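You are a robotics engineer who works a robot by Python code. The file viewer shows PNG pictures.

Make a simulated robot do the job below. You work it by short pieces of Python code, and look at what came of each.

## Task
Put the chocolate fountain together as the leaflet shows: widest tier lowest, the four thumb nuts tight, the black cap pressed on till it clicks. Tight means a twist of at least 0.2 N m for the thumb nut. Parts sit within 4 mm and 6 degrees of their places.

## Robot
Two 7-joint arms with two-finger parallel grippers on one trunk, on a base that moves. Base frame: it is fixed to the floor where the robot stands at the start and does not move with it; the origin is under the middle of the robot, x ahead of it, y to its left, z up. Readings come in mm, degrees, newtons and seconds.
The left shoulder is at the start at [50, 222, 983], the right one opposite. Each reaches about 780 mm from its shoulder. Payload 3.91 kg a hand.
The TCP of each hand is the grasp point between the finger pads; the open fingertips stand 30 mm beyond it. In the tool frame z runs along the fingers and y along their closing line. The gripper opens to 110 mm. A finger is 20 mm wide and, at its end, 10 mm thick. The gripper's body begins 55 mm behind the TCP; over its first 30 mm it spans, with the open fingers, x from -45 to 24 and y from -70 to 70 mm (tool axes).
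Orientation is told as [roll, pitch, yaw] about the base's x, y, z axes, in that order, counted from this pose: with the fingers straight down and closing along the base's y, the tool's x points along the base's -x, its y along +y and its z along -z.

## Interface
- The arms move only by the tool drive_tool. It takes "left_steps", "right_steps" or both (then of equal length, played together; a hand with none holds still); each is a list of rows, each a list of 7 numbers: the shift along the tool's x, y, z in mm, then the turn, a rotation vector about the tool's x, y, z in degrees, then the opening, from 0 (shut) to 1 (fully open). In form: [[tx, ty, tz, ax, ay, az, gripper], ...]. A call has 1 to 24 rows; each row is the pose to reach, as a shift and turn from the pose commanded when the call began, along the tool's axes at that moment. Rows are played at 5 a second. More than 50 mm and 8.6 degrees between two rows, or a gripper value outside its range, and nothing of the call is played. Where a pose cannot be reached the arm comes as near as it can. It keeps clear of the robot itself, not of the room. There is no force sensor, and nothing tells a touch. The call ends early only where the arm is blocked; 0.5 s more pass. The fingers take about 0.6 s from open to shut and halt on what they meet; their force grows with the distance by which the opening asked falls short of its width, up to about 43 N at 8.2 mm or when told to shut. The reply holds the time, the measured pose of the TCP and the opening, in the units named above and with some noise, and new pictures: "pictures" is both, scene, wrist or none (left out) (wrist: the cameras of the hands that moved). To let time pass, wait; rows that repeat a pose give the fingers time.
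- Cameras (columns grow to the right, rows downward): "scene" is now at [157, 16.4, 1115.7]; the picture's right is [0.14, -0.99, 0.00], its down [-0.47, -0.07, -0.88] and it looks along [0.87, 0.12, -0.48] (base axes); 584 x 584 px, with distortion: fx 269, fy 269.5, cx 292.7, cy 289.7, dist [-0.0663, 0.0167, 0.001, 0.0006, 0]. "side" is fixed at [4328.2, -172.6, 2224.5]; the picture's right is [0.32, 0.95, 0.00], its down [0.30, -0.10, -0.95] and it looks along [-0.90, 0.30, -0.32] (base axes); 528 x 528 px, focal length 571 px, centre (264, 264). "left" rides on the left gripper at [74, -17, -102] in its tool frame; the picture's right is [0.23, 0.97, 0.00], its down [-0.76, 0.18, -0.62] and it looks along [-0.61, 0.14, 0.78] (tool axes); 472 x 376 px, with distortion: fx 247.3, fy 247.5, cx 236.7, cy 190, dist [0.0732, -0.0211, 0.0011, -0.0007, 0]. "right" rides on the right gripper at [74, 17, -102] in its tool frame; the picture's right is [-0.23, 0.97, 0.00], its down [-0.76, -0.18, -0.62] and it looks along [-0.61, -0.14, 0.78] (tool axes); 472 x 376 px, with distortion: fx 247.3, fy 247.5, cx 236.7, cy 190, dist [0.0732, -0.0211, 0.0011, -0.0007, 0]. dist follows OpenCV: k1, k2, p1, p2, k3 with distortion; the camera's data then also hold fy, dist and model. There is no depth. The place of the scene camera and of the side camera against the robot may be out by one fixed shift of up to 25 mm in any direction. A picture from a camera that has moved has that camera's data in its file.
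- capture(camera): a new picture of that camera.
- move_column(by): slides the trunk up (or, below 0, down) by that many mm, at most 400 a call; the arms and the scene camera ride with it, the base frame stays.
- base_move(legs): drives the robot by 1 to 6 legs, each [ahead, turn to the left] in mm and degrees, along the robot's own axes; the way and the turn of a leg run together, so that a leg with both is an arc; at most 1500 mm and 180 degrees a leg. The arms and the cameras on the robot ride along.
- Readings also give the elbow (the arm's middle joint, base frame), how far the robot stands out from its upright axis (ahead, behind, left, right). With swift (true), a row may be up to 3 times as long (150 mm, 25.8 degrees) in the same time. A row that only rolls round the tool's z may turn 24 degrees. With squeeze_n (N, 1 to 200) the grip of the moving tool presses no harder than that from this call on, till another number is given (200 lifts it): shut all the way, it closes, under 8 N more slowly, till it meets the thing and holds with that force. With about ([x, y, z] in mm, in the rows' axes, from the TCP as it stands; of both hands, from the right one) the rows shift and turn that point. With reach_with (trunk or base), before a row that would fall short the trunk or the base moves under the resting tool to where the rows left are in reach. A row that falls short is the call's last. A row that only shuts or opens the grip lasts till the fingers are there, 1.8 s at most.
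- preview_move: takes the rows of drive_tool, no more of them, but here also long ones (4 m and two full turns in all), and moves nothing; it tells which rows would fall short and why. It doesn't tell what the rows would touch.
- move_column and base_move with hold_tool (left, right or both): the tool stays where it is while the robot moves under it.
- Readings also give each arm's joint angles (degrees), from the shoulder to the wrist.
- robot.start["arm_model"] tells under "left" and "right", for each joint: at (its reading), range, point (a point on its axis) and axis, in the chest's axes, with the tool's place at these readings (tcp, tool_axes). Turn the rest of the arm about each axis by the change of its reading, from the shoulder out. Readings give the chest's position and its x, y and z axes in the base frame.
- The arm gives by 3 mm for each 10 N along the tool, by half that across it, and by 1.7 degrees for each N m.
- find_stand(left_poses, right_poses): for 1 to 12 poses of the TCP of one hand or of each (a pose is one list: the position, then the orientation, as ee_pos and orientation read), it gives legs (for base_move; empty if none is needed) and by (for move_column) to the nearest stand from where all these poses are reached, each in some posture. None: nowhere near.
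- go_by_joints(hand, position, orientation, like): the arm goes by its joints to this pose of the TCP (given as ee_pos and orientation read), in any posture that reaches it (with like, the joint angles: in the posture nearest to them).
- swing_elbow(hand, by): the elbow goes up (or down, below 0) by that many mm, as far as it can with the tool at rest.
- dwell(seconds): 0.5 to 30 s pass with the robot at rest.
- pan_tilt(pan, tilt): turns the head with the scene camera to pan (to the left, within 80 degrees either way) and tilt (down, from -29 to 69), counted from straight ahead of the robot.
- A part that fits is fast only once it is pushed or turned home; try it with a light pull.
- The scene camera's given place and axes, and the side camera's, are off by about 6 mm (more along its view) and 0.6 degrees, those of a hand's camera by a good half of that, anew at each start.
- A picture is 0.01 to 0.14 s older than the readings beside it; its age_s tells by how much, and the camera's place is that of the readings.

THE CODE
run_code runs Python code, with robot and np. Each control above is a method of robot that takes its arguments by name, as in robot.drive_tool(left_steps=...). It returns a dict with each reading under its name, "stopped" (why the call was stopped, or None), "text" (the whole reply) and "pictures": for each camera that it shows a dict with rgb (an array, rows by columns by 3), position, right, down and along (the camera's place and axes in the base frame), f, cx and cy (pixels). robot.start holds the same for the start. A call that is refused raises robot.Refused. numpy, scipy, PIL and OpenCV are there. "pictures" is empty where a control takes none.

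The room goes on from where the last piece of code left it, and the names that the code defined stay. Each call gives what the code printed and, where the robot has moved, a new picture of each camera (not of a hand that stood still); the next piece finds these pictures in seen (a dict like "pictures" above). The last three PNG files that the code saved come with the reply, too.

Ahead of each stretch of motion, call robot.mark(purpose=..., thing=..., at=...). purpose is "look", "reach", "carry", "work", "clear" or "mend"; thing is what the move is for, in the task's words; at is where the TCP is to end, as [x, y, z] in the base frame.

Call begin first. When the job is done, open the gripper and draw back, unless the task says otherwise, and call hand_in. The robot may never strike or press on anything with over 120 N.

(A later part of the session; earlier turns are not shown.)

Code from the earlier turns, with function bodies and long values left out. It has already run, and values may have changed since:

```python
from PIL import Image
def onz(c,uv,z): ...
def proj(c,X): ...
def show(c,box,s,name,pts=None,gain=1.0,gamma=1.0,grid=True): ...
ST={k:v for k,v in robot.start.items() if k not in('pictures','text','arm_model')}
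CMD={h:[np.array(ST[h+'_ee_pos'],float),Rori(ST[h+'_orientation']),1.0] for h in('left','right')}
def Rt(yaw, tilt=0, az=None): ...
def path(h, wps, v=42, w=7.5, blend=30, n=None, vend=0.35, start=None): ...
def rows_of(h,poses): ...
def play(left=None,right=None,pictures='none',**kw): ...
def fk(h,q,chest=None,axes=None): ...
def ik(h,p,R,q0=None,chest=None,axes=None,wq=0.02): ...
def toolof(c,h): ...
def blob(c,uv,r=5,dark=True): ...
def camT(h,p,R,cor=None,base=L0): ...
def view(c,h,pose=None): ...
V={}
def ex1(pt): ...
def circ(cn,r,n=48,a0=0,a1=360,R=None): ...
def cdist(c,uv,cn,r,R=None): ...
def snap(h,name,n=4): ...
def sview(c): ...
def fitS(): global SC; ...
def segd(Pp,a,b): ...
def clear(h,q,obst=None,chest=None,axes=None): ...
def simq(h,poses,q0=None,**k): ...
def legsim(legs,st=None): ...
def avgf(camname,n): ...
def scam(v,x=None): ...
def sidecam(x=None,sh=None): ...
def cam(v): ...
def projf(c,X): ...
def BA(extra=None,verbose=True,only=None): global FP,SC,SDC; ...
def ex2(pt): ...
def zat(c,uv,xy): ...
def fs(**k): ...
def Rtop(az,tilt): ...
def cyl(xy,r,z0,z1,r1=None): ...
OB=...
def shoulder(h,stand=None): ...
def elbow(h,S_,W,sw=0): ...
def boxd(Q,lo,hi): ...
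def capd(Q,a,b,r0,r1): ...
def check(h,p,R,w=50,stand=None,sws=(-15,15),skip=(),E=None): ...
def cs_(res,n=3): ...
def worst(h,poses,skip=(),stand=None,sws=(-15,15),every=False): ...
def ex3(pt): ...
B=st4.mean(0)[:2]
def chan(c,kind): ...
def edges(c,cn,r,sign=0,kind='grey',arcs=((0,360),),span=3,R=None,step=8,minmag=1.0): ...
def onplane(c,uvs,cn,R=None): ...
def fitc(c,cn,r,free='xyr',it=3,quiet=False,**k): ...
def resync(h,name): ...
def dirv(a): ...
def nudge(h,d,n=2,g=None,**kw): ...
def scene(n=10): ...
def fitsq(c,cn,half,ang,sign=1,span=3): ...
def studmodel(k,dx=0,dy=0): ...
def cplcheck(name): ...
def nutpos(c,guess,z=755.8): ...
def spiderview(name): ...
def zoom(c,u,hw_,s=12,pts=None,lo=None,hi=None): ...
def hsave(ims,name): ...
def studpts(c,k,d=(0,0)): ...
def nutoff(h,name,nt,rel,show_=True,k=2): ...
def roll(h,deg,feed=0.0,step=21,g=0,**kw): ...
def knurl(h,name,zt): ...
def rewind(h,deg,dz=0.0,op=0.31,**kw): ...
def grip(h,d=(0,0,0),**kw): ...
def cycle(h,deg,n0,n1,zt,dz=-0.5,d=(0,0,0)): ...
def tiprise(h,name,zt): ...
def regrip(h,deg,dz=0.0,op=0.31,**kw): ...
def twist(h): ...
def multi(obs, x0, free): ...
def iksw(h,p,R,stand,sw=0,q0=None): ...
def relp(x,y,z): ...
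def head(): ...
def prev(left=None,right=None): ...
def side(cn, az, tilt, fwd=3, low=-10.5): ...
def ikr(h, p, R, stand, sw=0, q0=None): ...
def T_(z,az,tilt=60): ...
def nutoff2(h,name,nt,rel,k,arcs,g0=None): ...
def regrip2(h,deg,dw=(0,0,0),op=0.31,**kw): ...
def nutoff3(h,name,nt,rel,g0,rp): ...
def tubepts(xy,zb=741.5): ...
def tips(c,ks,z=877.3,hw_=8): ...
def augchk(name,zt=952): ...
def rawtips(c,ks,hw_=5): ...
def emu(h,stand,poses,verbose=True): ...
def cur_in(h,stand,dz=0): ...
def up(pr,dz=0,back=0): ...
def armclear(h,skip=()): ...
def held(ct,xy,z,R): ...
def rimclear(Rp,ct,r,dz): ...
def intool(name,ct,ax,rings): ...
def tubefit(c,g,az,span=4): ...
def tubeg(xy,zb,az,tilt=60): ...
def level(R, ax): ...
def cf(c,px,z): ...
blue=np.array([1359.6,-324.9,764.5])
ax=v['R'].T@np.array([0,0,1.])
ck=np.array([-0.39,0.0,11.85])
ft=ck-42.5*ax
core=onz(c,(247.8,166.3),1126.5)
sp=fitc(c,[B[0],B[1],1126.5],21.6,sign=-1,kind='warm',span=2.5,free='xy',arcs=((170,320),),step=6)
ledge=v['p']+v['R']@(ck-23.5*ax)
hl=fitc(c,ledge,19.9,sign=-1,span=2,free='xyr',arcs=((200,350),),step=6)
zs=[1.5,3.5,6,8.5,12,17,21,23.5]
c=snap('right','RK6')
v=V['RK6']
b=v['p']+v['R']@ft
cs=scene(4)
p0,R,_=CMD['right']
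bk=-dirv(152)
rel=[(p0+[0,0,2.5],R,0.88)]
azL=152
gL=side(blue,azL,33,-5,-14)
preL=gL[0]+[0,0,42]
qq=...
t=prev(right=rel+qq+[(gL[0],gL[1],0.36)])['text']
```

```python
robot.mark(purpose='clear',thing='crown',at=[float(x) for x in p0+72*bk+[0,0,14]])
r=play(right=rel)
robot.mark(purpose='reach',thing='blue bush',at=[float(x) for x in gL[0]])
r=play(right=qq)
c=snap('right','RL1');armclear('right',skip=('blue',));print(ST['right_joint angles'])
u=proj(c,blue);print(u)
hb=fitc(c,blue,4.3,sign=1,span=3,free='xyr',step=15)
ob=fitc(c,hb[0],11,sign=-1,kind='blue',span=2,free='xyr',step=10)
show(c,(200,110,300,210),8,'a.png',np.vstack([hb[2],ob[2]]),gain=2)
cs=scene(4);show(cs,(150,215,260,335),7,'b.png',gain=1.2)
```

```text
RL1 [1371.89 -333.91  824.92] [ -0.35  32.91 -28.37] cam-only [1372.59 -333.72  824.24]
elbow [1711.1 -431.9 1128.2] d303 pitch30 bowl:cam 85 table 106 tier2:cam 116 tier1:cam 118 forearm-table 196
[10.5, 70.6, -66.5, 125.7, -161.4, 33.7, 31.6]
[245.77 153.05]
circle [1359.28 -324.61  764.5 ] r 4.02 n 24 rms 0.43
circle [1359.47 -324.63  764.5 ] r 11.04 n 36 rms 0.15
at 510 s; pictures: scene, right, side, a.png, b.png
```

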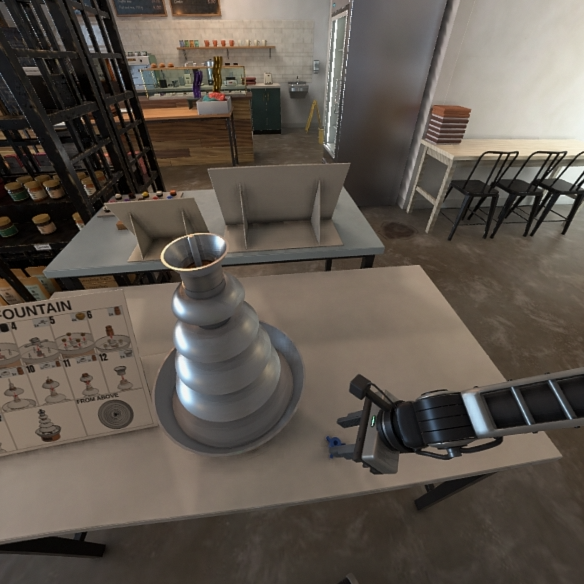

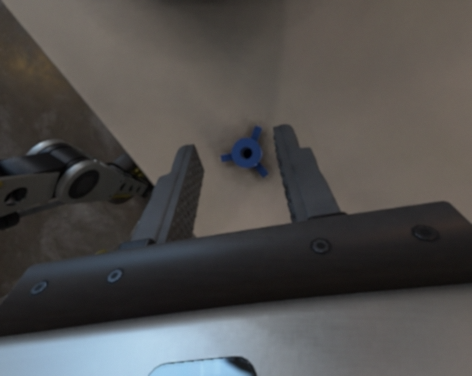

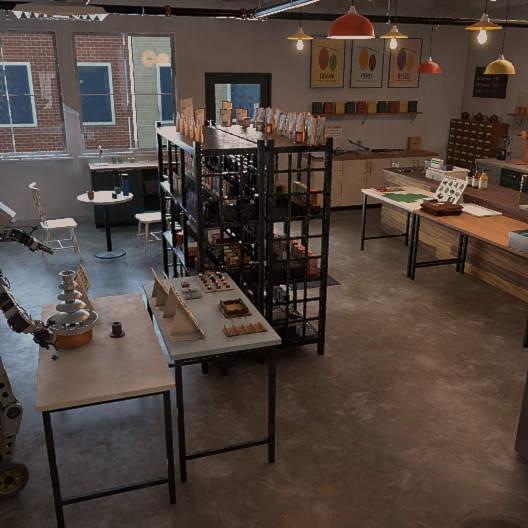

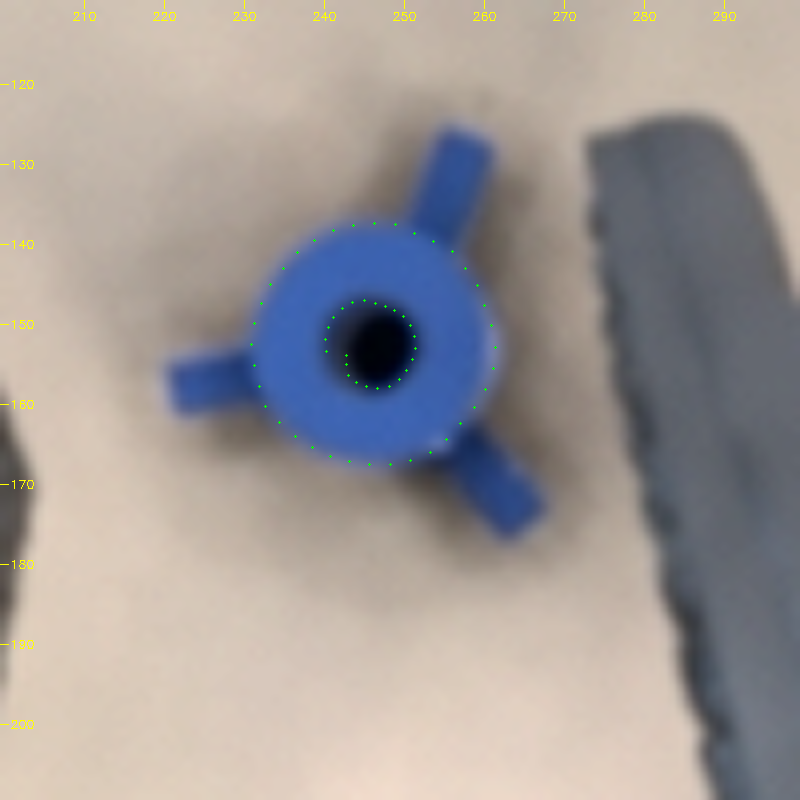

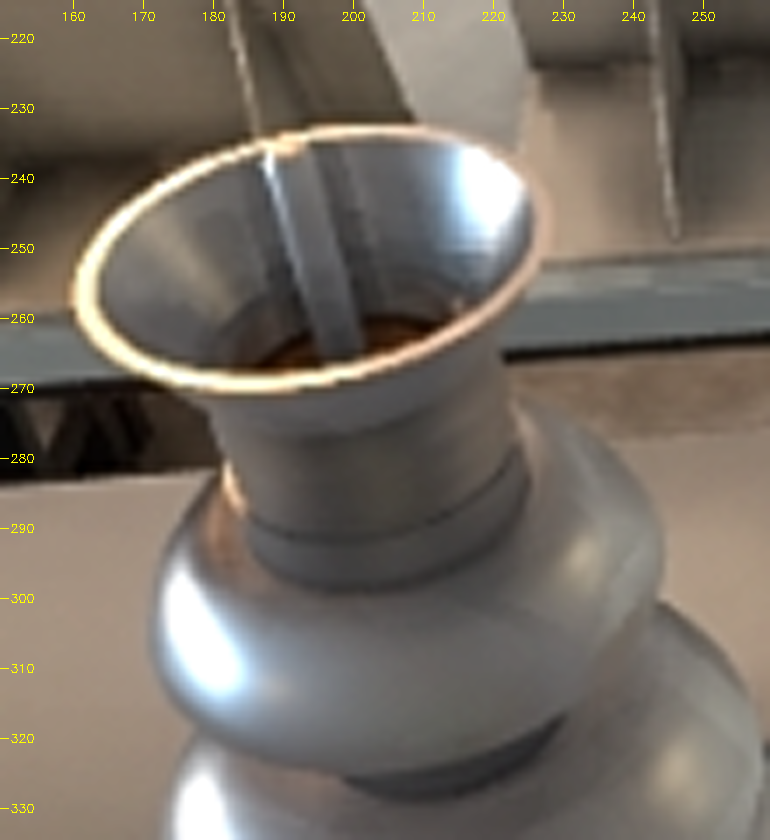

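```python
blue=np.array([1359.4,-324.6,764.5]);c=snap('right','RL1');resync('right','RL1')
azL=158;gL=side(blue,azL,33,-5,-13.5)
qq=path('right',[(gL[0]+[0,0,16],gL[1],0.37),(gL[0],gL[1],0.34)],v=20,blend=10)
t=prev(right=qq)['text'];print(t)
if 'every row' in t:
    r=play(right=qq)
    c=snap('right','RL2');v=V['RL2'];print(ST['right_joint angles'])
    ob=fitc(c,blue,11,sign=-1,kind='blue',span=3,free='xyr',step=10)
    cur=v['R'].T@(ob[0]-v['p']);want=gL[1].T@(blue-gL[0]);print(cur,want,cur-want)
    show(c,(180,105,300,215),7,'a.png',ob[2],gain=2)
    cs=scene(3);show(cs,(310,400,400,480),9,'b.png',gain=1.4)
```

```text
RL1 [1371.89 -333.91  824.92] [ -0.35  32.91 -28.37] cam-only [1372.59 -333.72  824.24]
PREVIEW every row is in reach
every row is in reach
RL2 [1367.73 -329.32  781.73] [ -0.08  33.08 -21.91] cam-only [1367.86 -329.44  781.46]
[13.4, 65.5, -71.0, 115.3, -156.1, 26.8, 19.8]
circle [1358.87 -324.26  764.5 ] r 10.96 n 36 rms 0.16
[-0.94  1.42 19.95] [ 1.55 -0.   21.4 ] [-2.48  1.42 -1.45]
at 512 s; pictures: scene, right, side, a.png, b.png
```

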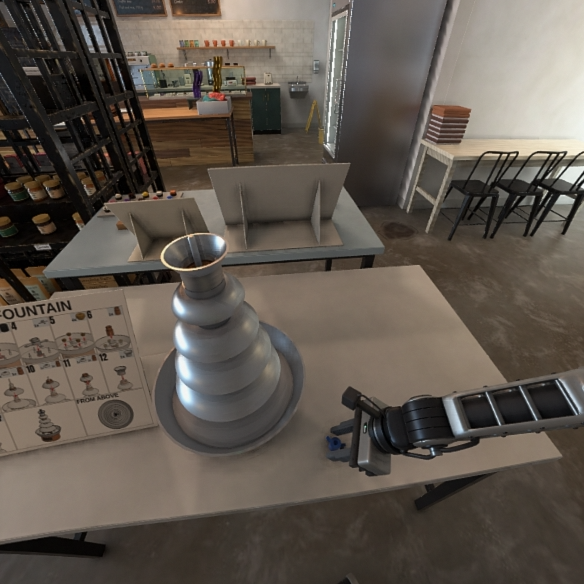

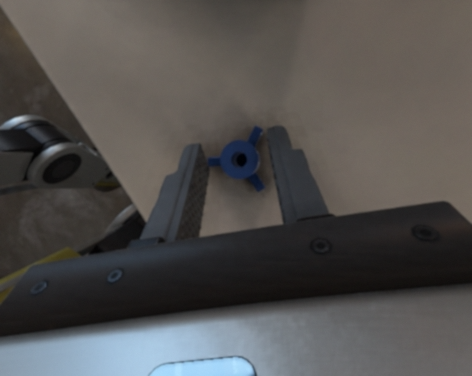

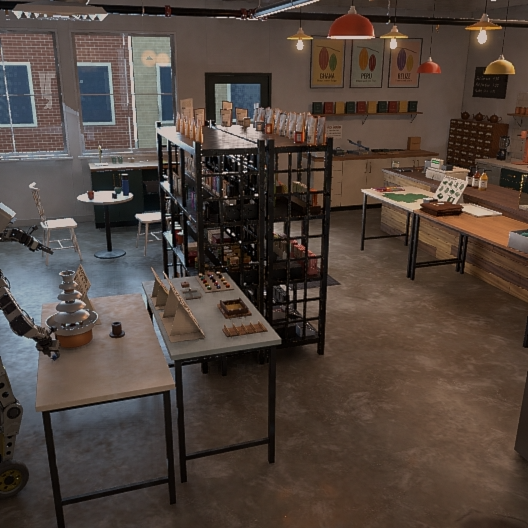

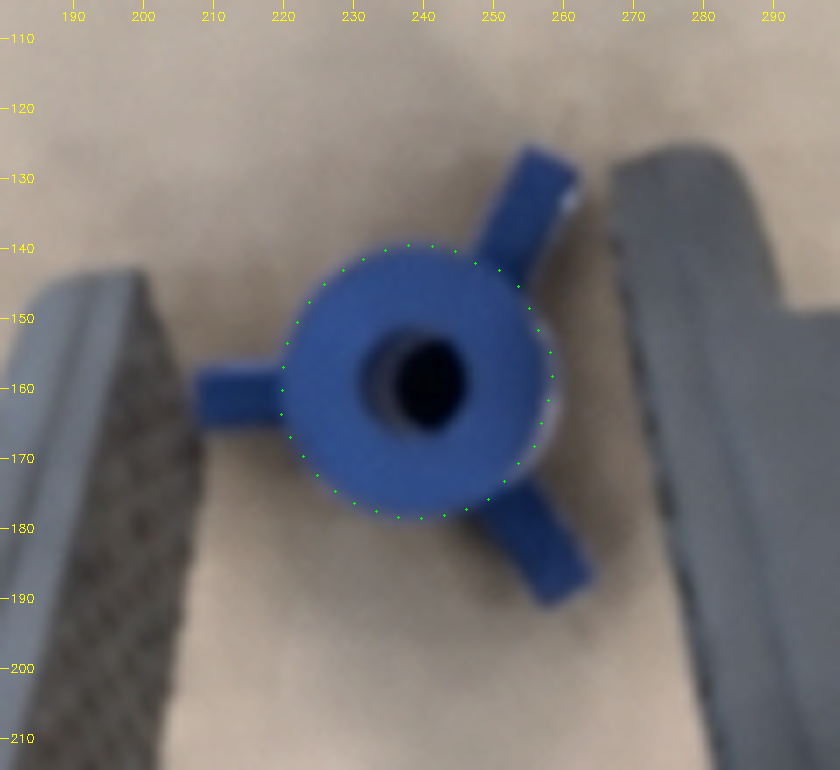

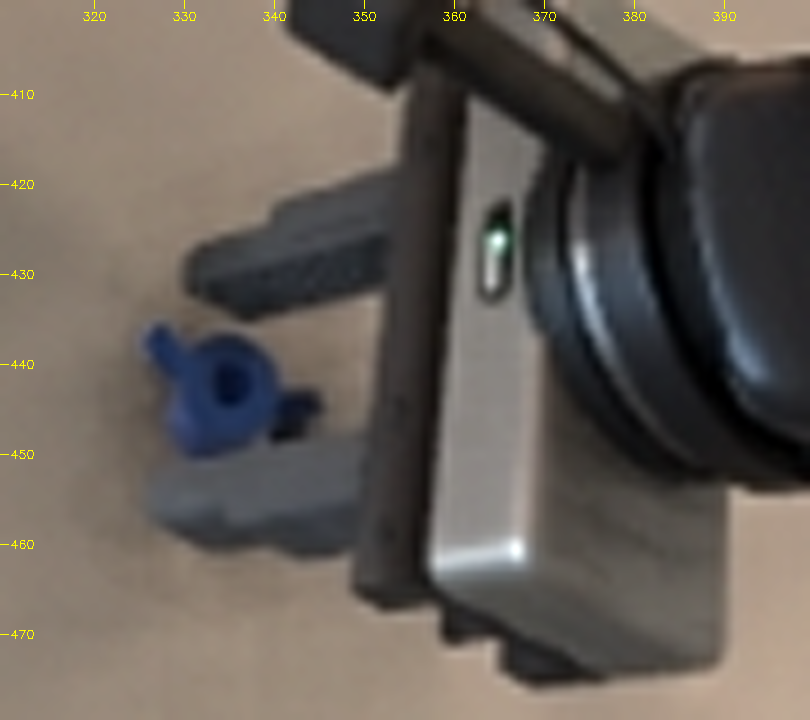

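```python
r=grip('right',(cur-want)*0.8)
print(ST['right_width'])
c=snap('right','RL3');v=V['RL3']
ob=fitc(c,blue,11,sign=-1,kind='blue',span=3,free='xy',arcs=((158-55,158+55),(158+125,158+235)),step=8)
cl=v['R'].T@(ob[0]-v['p']);ax=v['R'].T@np.array([0,0,1.]);print(cl,ax)
bl=cl-23*ax
show(c,(190,110,290,210),8,'a.png',np.vstack([proj(c,intool('RL3',cl,ax,[(11,0),(4.4,0),(4.4,-23)]))]),gain=2)
OB.pop('blue',None)
R1=level(Rtop(152,33),ax);p0=CMD['right'][0]
qq=path('right',[(p0+[12,0,70],None,0),([1392,-255,1000],Rtop(155,33),0),([1325,-212,1195],Rtop(152,33),0),([1255,-218,1240],Rtop(152,33),0),(*held(bl,B,1190,R1),0)],v=44,blend=45)
worst('right',qq,sws=(-40,0));t=prev(right=qq+[(*held(bl,B,1131,R1),0)])['text'];print(t)
for p,R,g in qq: b=p+R@bl;print(b.round(0),round(np.hypot(*(b[:2]-B[:2]))))
```

```text
19.2
RL3 [1370.96 -328.94  781.18] [ -0.07  33.11 -21.98] cam-only [1370.92 -328.58  782.25]
circle [1361.74 -324.61  764.5 ] r 11.00 n 26 rms 0.60
[-0.59  0.59 19.52] [ 0.55 -0.   -0.84]
d 260..366 pitch 107 | auger2:fing 25@14 crownT:fing 47@13 bowl:fing 65@3 tube4:fing 73@14 bowl:cam 74@0
PREVIEW every row is in reach
every row is in reach
[1369. -325.  768.] 227
[1376. -322.  810.] 231
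[1378. -306.  849.] 227
[1380. -286.  888.] 222
[1382. -267.  927.] 218
[1379. -250.  966.] 213
[1367. -240. 1007.] 199
[1353. -231. 1047.] 185
[1340. -222. 1087.] 171
[1326. -213. 1127.] 157
[1304. -208. 1162.] 135
[1269. -211. 1186.] 100
[1229. -214. 1197.] 60
[1186. -217. 1192.] 17
[1169. -218. 1190.] 0
at 512 s; pictures: scene, right, side, a.png
```

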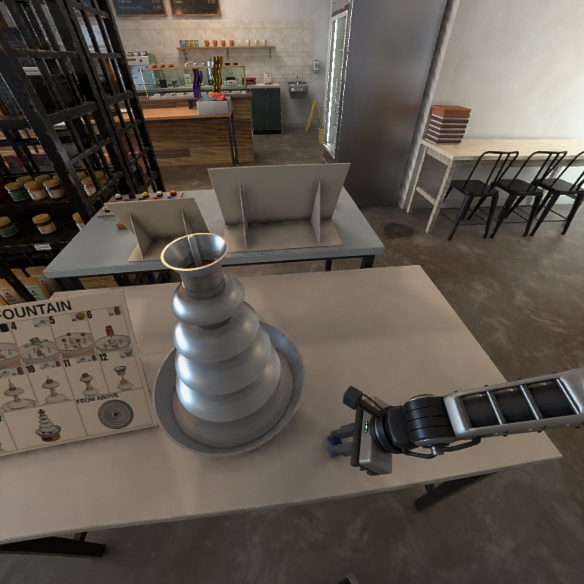

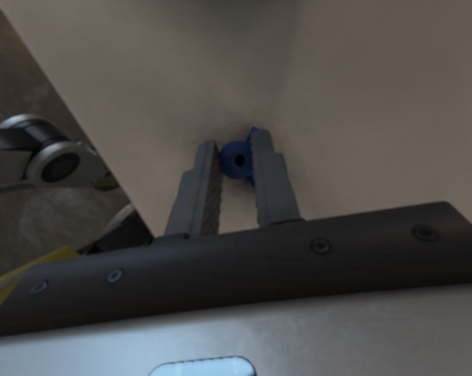

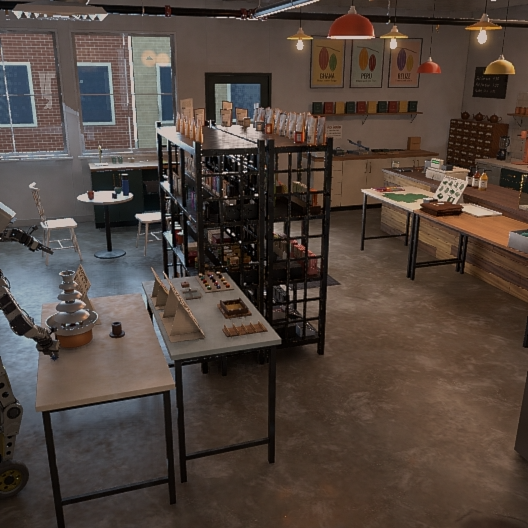

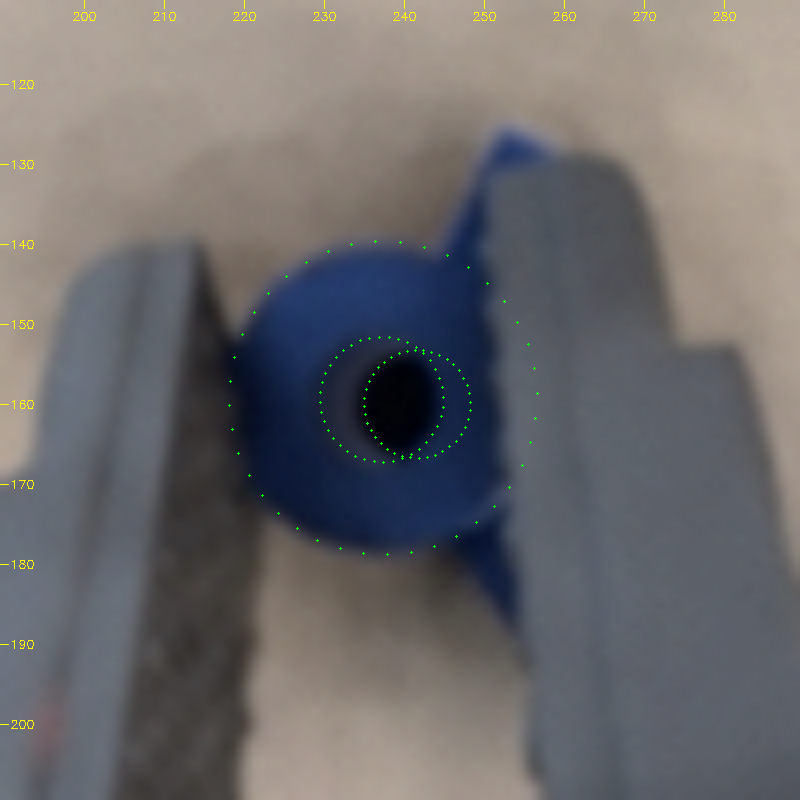

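```python
cl=np.array([-0.6,0.05,19.5]);bl=cl-23*ax
qq=path('right',[(p0+[12,0,70],None,0),([1392,-255,1000],Rtop(155,33),0),([1325,-212,1195],Rtop(152,33),0),([1255,-218,1242],Rtop(152,33),0),(*held(bl,B,1188,R1),0)],v=44,blend=45)
robot.mark(purpose='carry',thing='blue bush',at=[float(x) for x in held(bl,B,1131,R1)[0]])
r=play(right=qq)
c=snap('right','RL4');v=V['RL4'];b=v['p']+v['R']@bl;print(ST['right_width'],b,v['R']@ax,ST['right_joint angles'],ST['chest position'])
show(c,(180,100,300,220),7,'a.png',np.vstack([proj(c,intool('RL4',cl,ax,[(11,0)])),proj(c,circ([B[0],B[1],1155],40,40)),proj(c,np.array([B[0],B[1],1174.3]))]),gain=1.5)
cs=scene(4);show(cs,(145,180,245,280),8,'b.png',np.vstack([proj(cs,intool('RL4',cl,ax,[(11,0),(11,-23)])),proj(cs,np.array([B[0],B[1],1174.3]))]),gain=1.3)
```

```text
RL4 [1172.48 -221.36 1225.98] [ -0.14  32.98 -28.13] cam-only [1172.67 -220.73 1225.36]
19.2 [1163.6  -216.64 1186.3 ] [-0.  0.  1.] [85.2, 30.5, -54.7, 110.2, -101.0, 94.5, 30.7] [1263.3, -664.1, 1241.5]
at 516 s; pictures: scene, right, side, a.png, b.png
```

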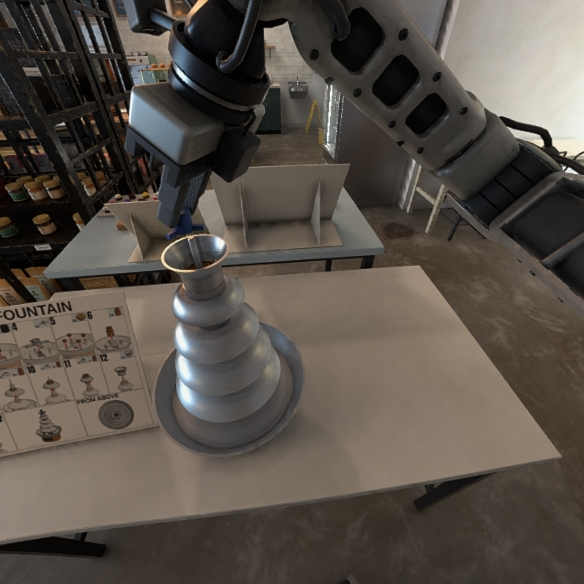

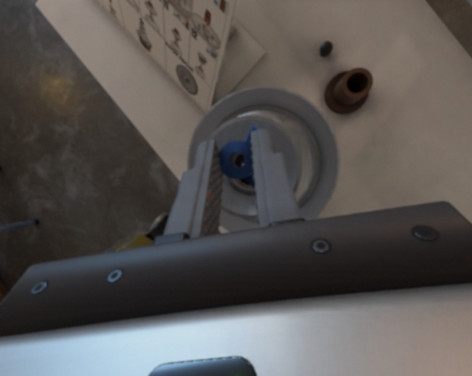

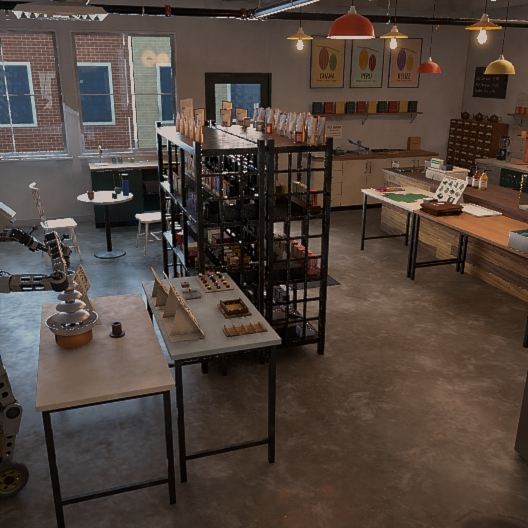

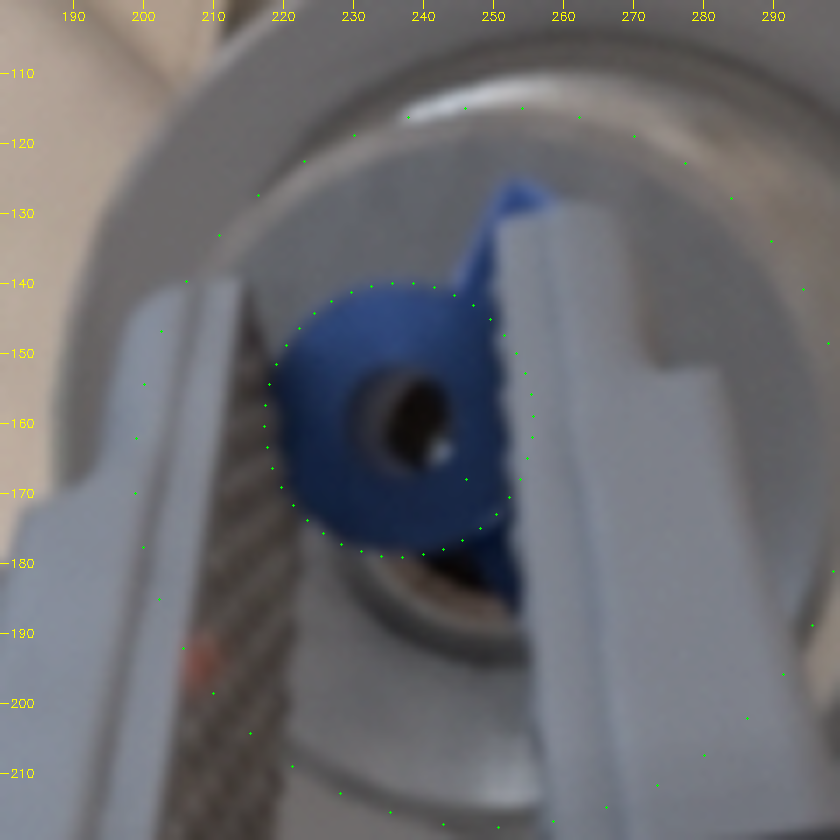

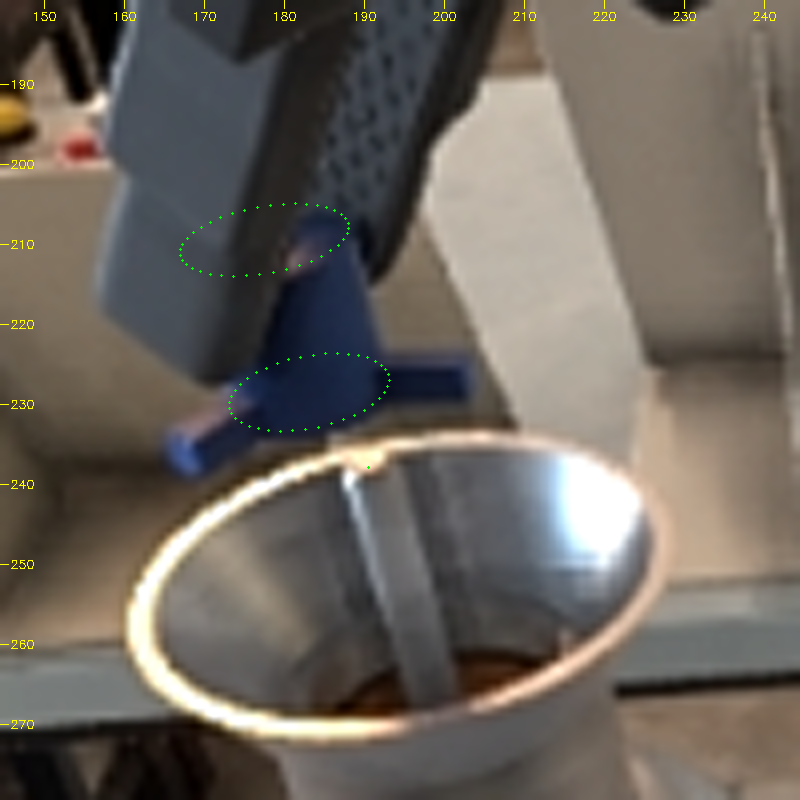

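```python
e=np.array([1168.9,-218.0,0])-[b[0],b[1],0]
r=nudge('right',0.9*e+[0,0,-6],n=3)
c=snap('right','RL5',8);v=V['RL5'];b=v['p']+v['R']@bl;print(ST['right_width'],b,v['R']@ax)
tipx=proj(c,b*[1,1,0]+[0,0,1174.3]);print('pin would be at',tipx)
im1=show(c,(222,145,256,177),24,None,np.vstack([proj(c,intool('RL5',cl,ax,[(4.4,0),(4.4,-23)])),tipx]),gain=1.8)
Image.fromarray(im1).save('a.png')
cs=scene(4);show(cs,(160,205,220,265),13,'b.png',np.vstack([proj(cs,intool('RL5',cl,ax,[(11,-23)])),proj(cs,b*[1,1,0]+[0,0,1174.3])]),gain=1.3)
```

```text
RL5 [1179.59 -222.96 1220.13] [ -0.18  32.96 -28.06] cam-only [1178.68 -223.53 1220.06]
19.2 [1170.7  -218.28 1180.44] [-0.  0.  1.]
pin would be at [241.82 160.29]
at 517 s; pictures: scene, right, side, a.png, b.png
```

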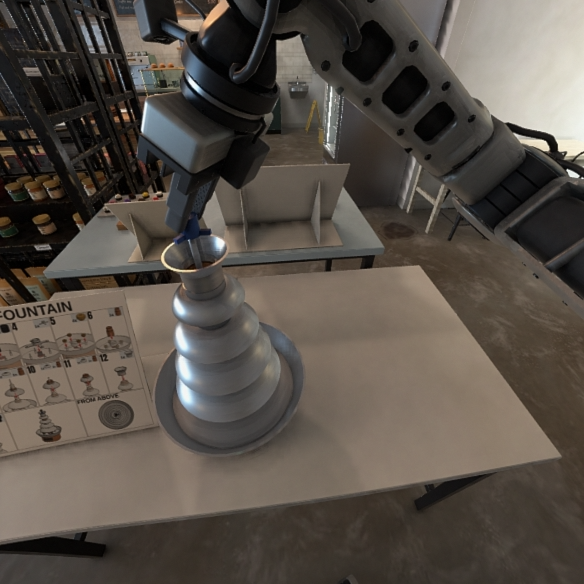

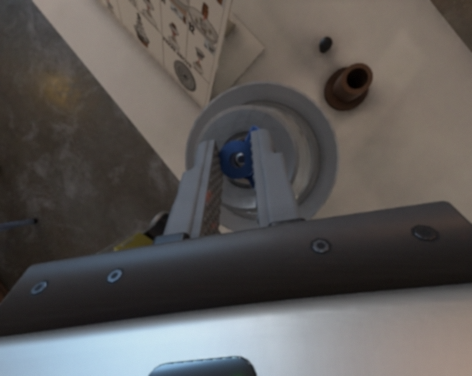

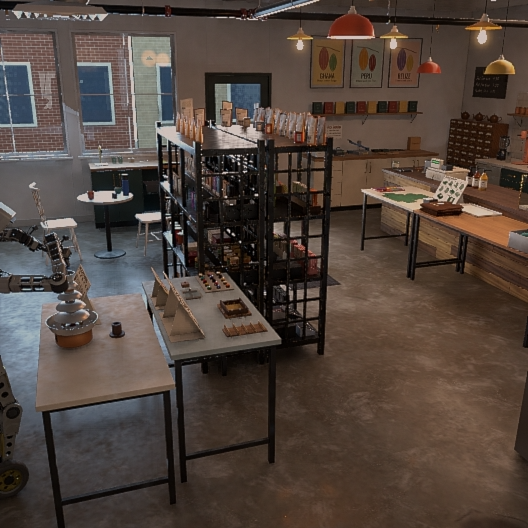

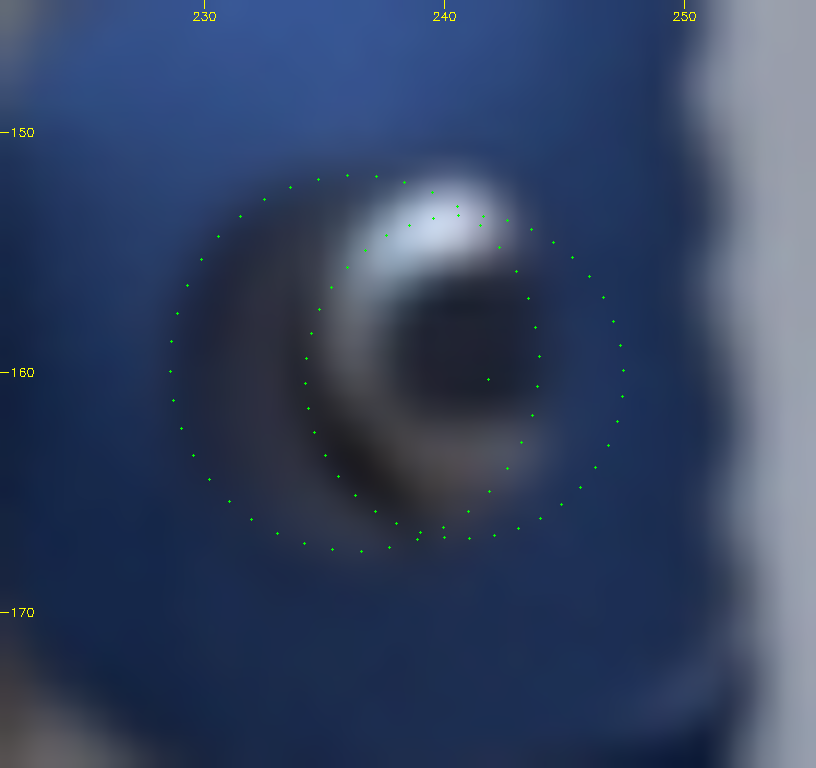

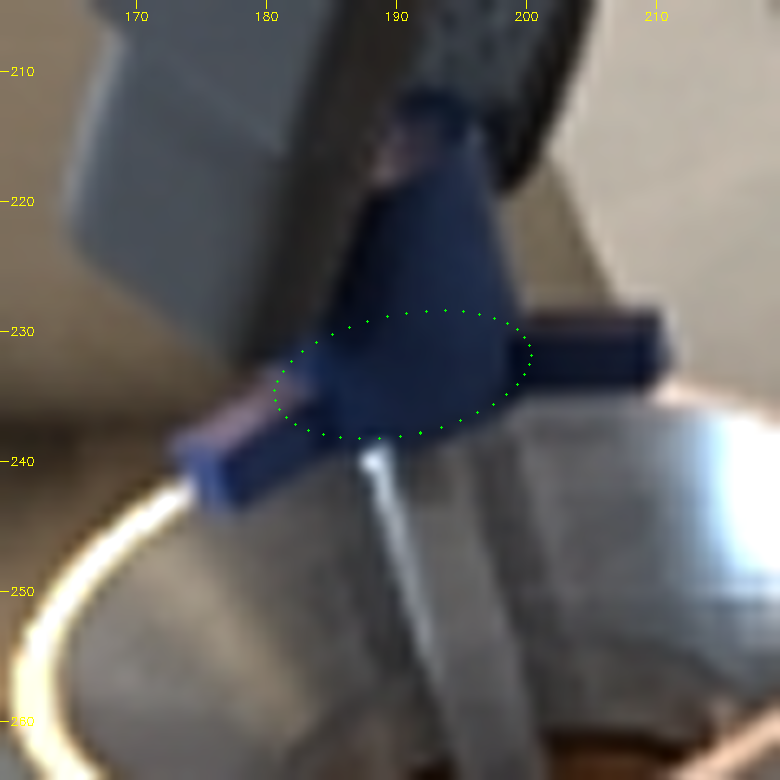

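```python
pin=onz(c,(241.1,158.7),1174.3);e=pin-b;e[2]=0;print(e)
p0,R,_=CMD['right'];p0=p0+0.8*e
zs=[1,2.5,4.5,6,7.5,9,11]
r=play(right=[(p0-[0,0,z],R,0) for z in zs])
c=snap('right','RL6',8);v=V['RL6'];b=v['p']+v['R']@bl;print(ST['right_width'],b,v['R']@ax,CMD['right'][0]+R@bl)
show(c,(205,125,275,195),11,'a.png',np.vstack([proj(c,intool('RL6',cl,ax,[(11,0),(4.4,0)]))]),gain=1.8)
cs=scene(4);show(cs,(160,210,220,270),13,'b.png',np.vstack([proj(cs,intool('RL6',cl,ax,[(11,-23)]))]),gain=1.3)
```

```text
[-1.15  0.29  0.  ]
RL6 [1179.07 -221.73 1210.18] [ -0.13  32.95 -28.02] cam-only [1179.25 -221.55 1209.76]
19.2 [1170.2  -217.02 1170.49] [-0.  0.  1.] [1173.07 -219.15 1171.  ]
at 518 s; pictures: scene, right, side, a.png, b.png
```

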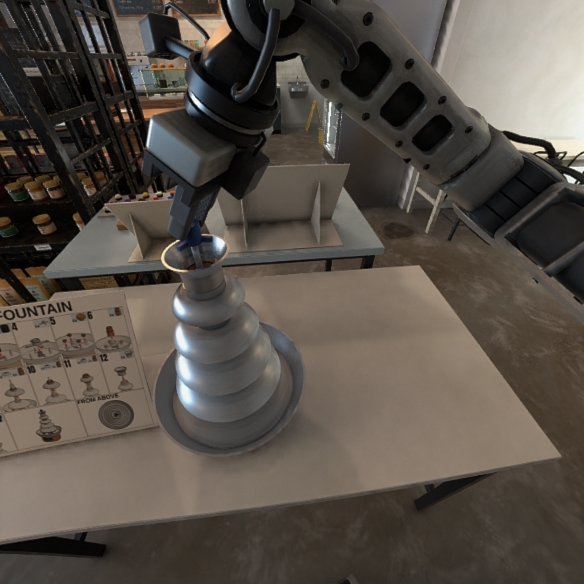

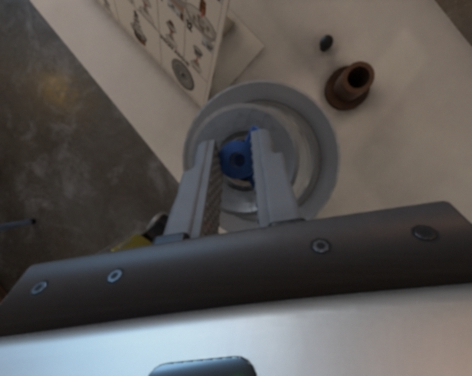

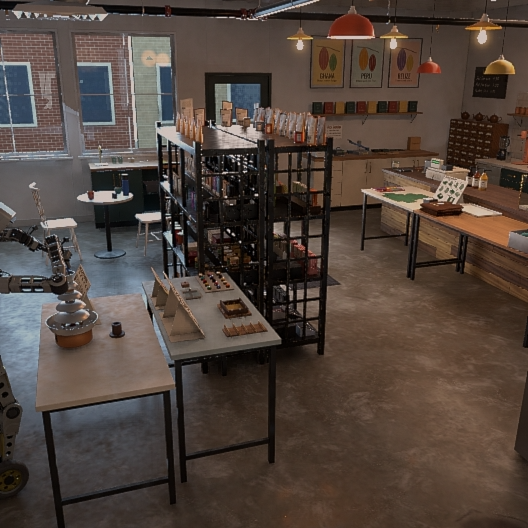

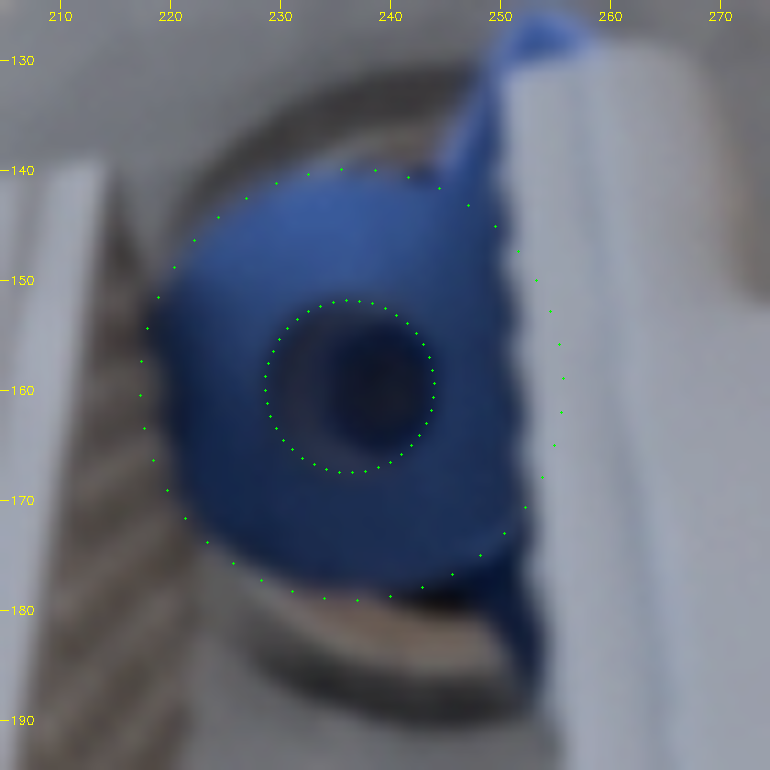

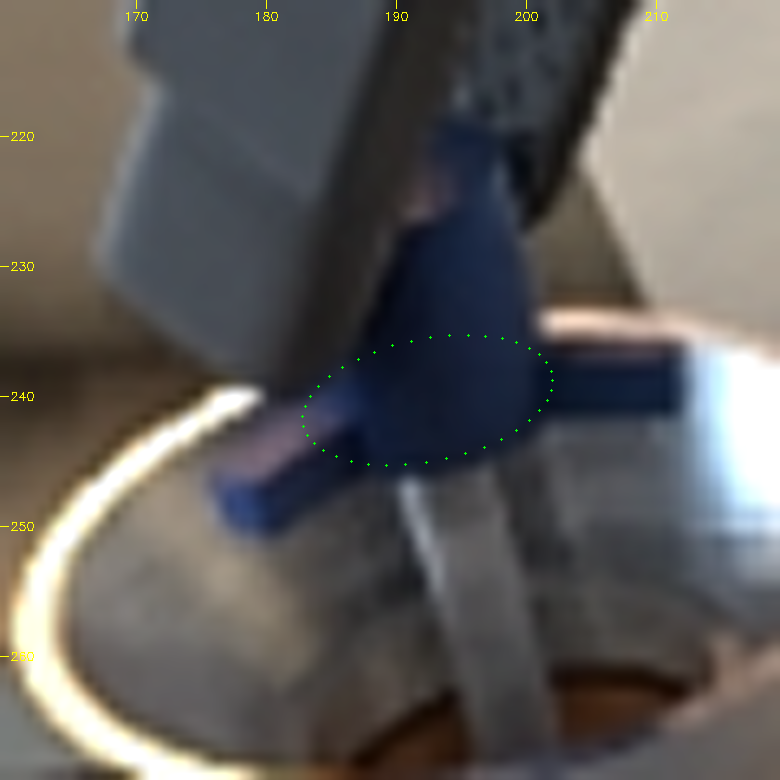

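```python
rm=fitc(c,[1169.8,-217.5,1155],37.0,sign=1,span=3,free='xyr',arcs=((95,135),(160,205)),step=4)
lg=fitc(c,[1169.8,-217.5,1131.5],24.3,sign=1,span=3,free='xy',arcs=((140,185),(305,350)),step=5)
print(b)
p0,R,_=CMD['right']
zs=[3,8,15,23,30,34]
r=play(right=[(p0-[0,0,z],R,0) for z in zs])
c=snap('right','RL7',6);v=V['RL7'];b=v['p']+v['R']@bl;print(ST['right_width'],b,v['R']@ax,CMD['right'][0]+R@bl)
rm=fitc(c,[b[0],b[1],1155],37.0,sign=1,span=3,free='xyr',arcs=((115,205),),step=4)
show(c,(160,80,320,240),5,'a.png',np.vstack([proj(c,intool('RL7',cl,ax,[(11,0)])),rm[2]]),gain=1.6)
cs=scene(4);show(cs,(150,215,240,305),9,'b.png',np.vstack([proj(cs,intool('RL7',cl,ax,[(11,0)]))]),gain=1.3)
```

```text
circle [1169.89 -217.95 1155.  ] r 37.23 n 21 rms 0.09
circle [1169.41 -218.49 1131.5 ] r 24.30 n 16 rms 0.14
[1170.2  -217.02 1170.49]
RL7 [1179.53 -221.47 1177.77] [ -0.04  33.05 -28.01] cam-only [1179.96 -221.64 1176.94]
19.2 [1170.63 -216.68 1138.1 ] [-0.  0.  1.] [1173.07 -219.15 1137.  ]
circle [1170.38 -217.62 1155.  ] r 37.11 n 22 rms 0.03
at 520 s; pictures: scene, right, side, a.png, b.png
```

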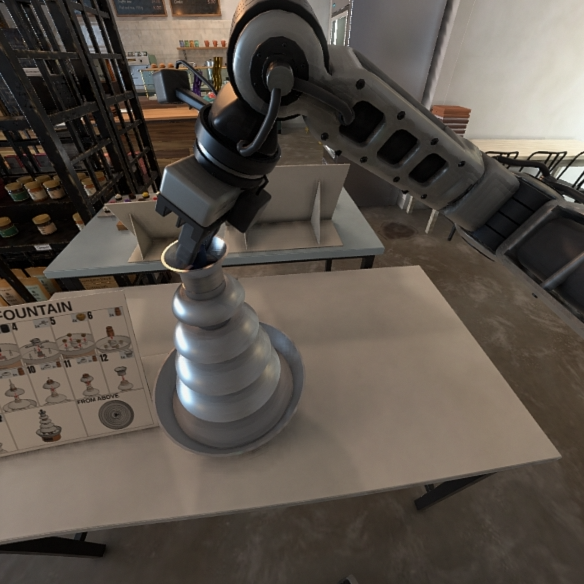

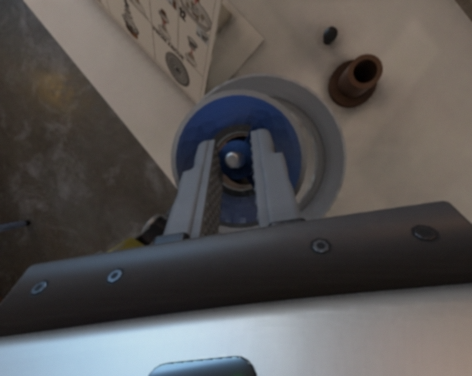

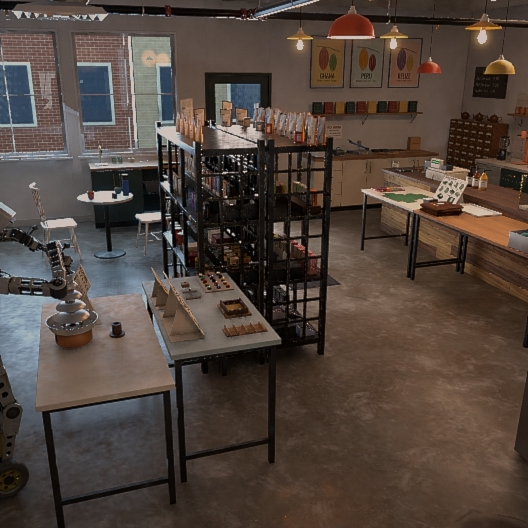

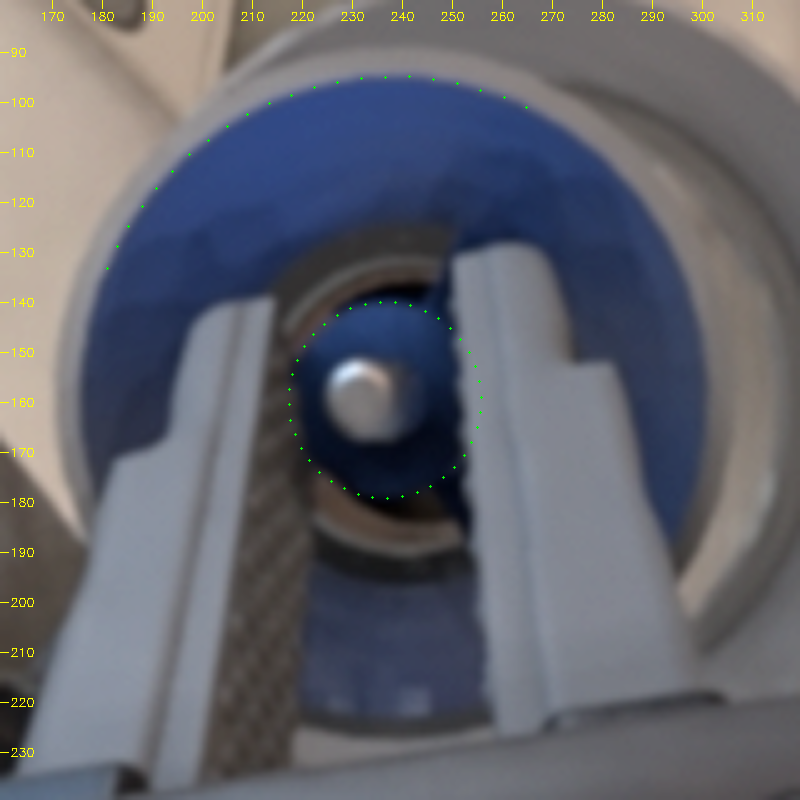

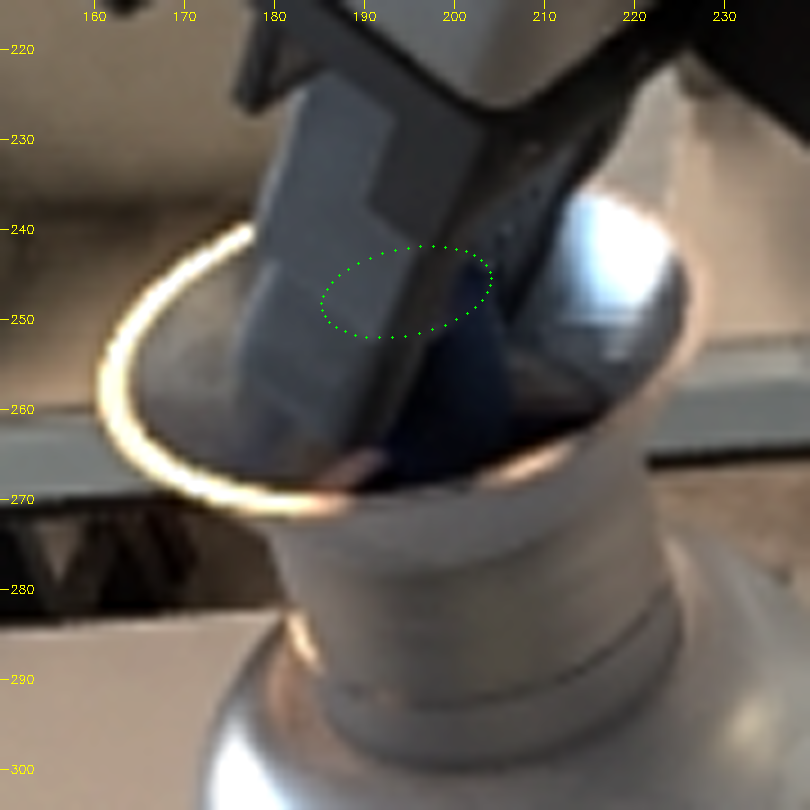

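```python
p0,R,_=CMD['right'];p0=p0+[-0.2,-0.7,0]
zs=[2.5,5,7,8.5]
r=play(right=[(p0-[0,0,z],R,0) for z in zs])
c=snap('right','RL8',6);v=V['RL8'];b=v['p']+v['R']@bl;print(ST['right_width'],b,v['R']@ax,CMD['right'][0]+R@bl)
rm=fitc(c,[b[0],b[1],1155],37.0,sign=1,span=3,free='xyr',arcs=((115,205),),step=4)
show(c,(160,80,320,240),5,'a.png',np.vstack([proj(c,intool('RL8',cl,ax,[(11,0)])),rm[2]]),gain=1.6)
cs=scene(4);show(cs,(150,215,240,305),9,'b.png',np.vstack([proj(cs,intool('RL8',cl,ax,[(11,0)]))]),gain=1.3)
```

```text
RL8 [1178.56 -222.41 1177.31] [  0.23  33.8  -27.96] cam-only [1179.02 -222.02 1177.71]
19.2 [1169.28 -217.23 1137.77] [ 0.01 -0.01  1.  ] [1172.87 -219.85 1128.5 ]
circle [1169.06 -218.09 1155.  ] r 37.00 n 22 rms 0.03
at 521 s; pictures: scene, side, a.png, b.png
```

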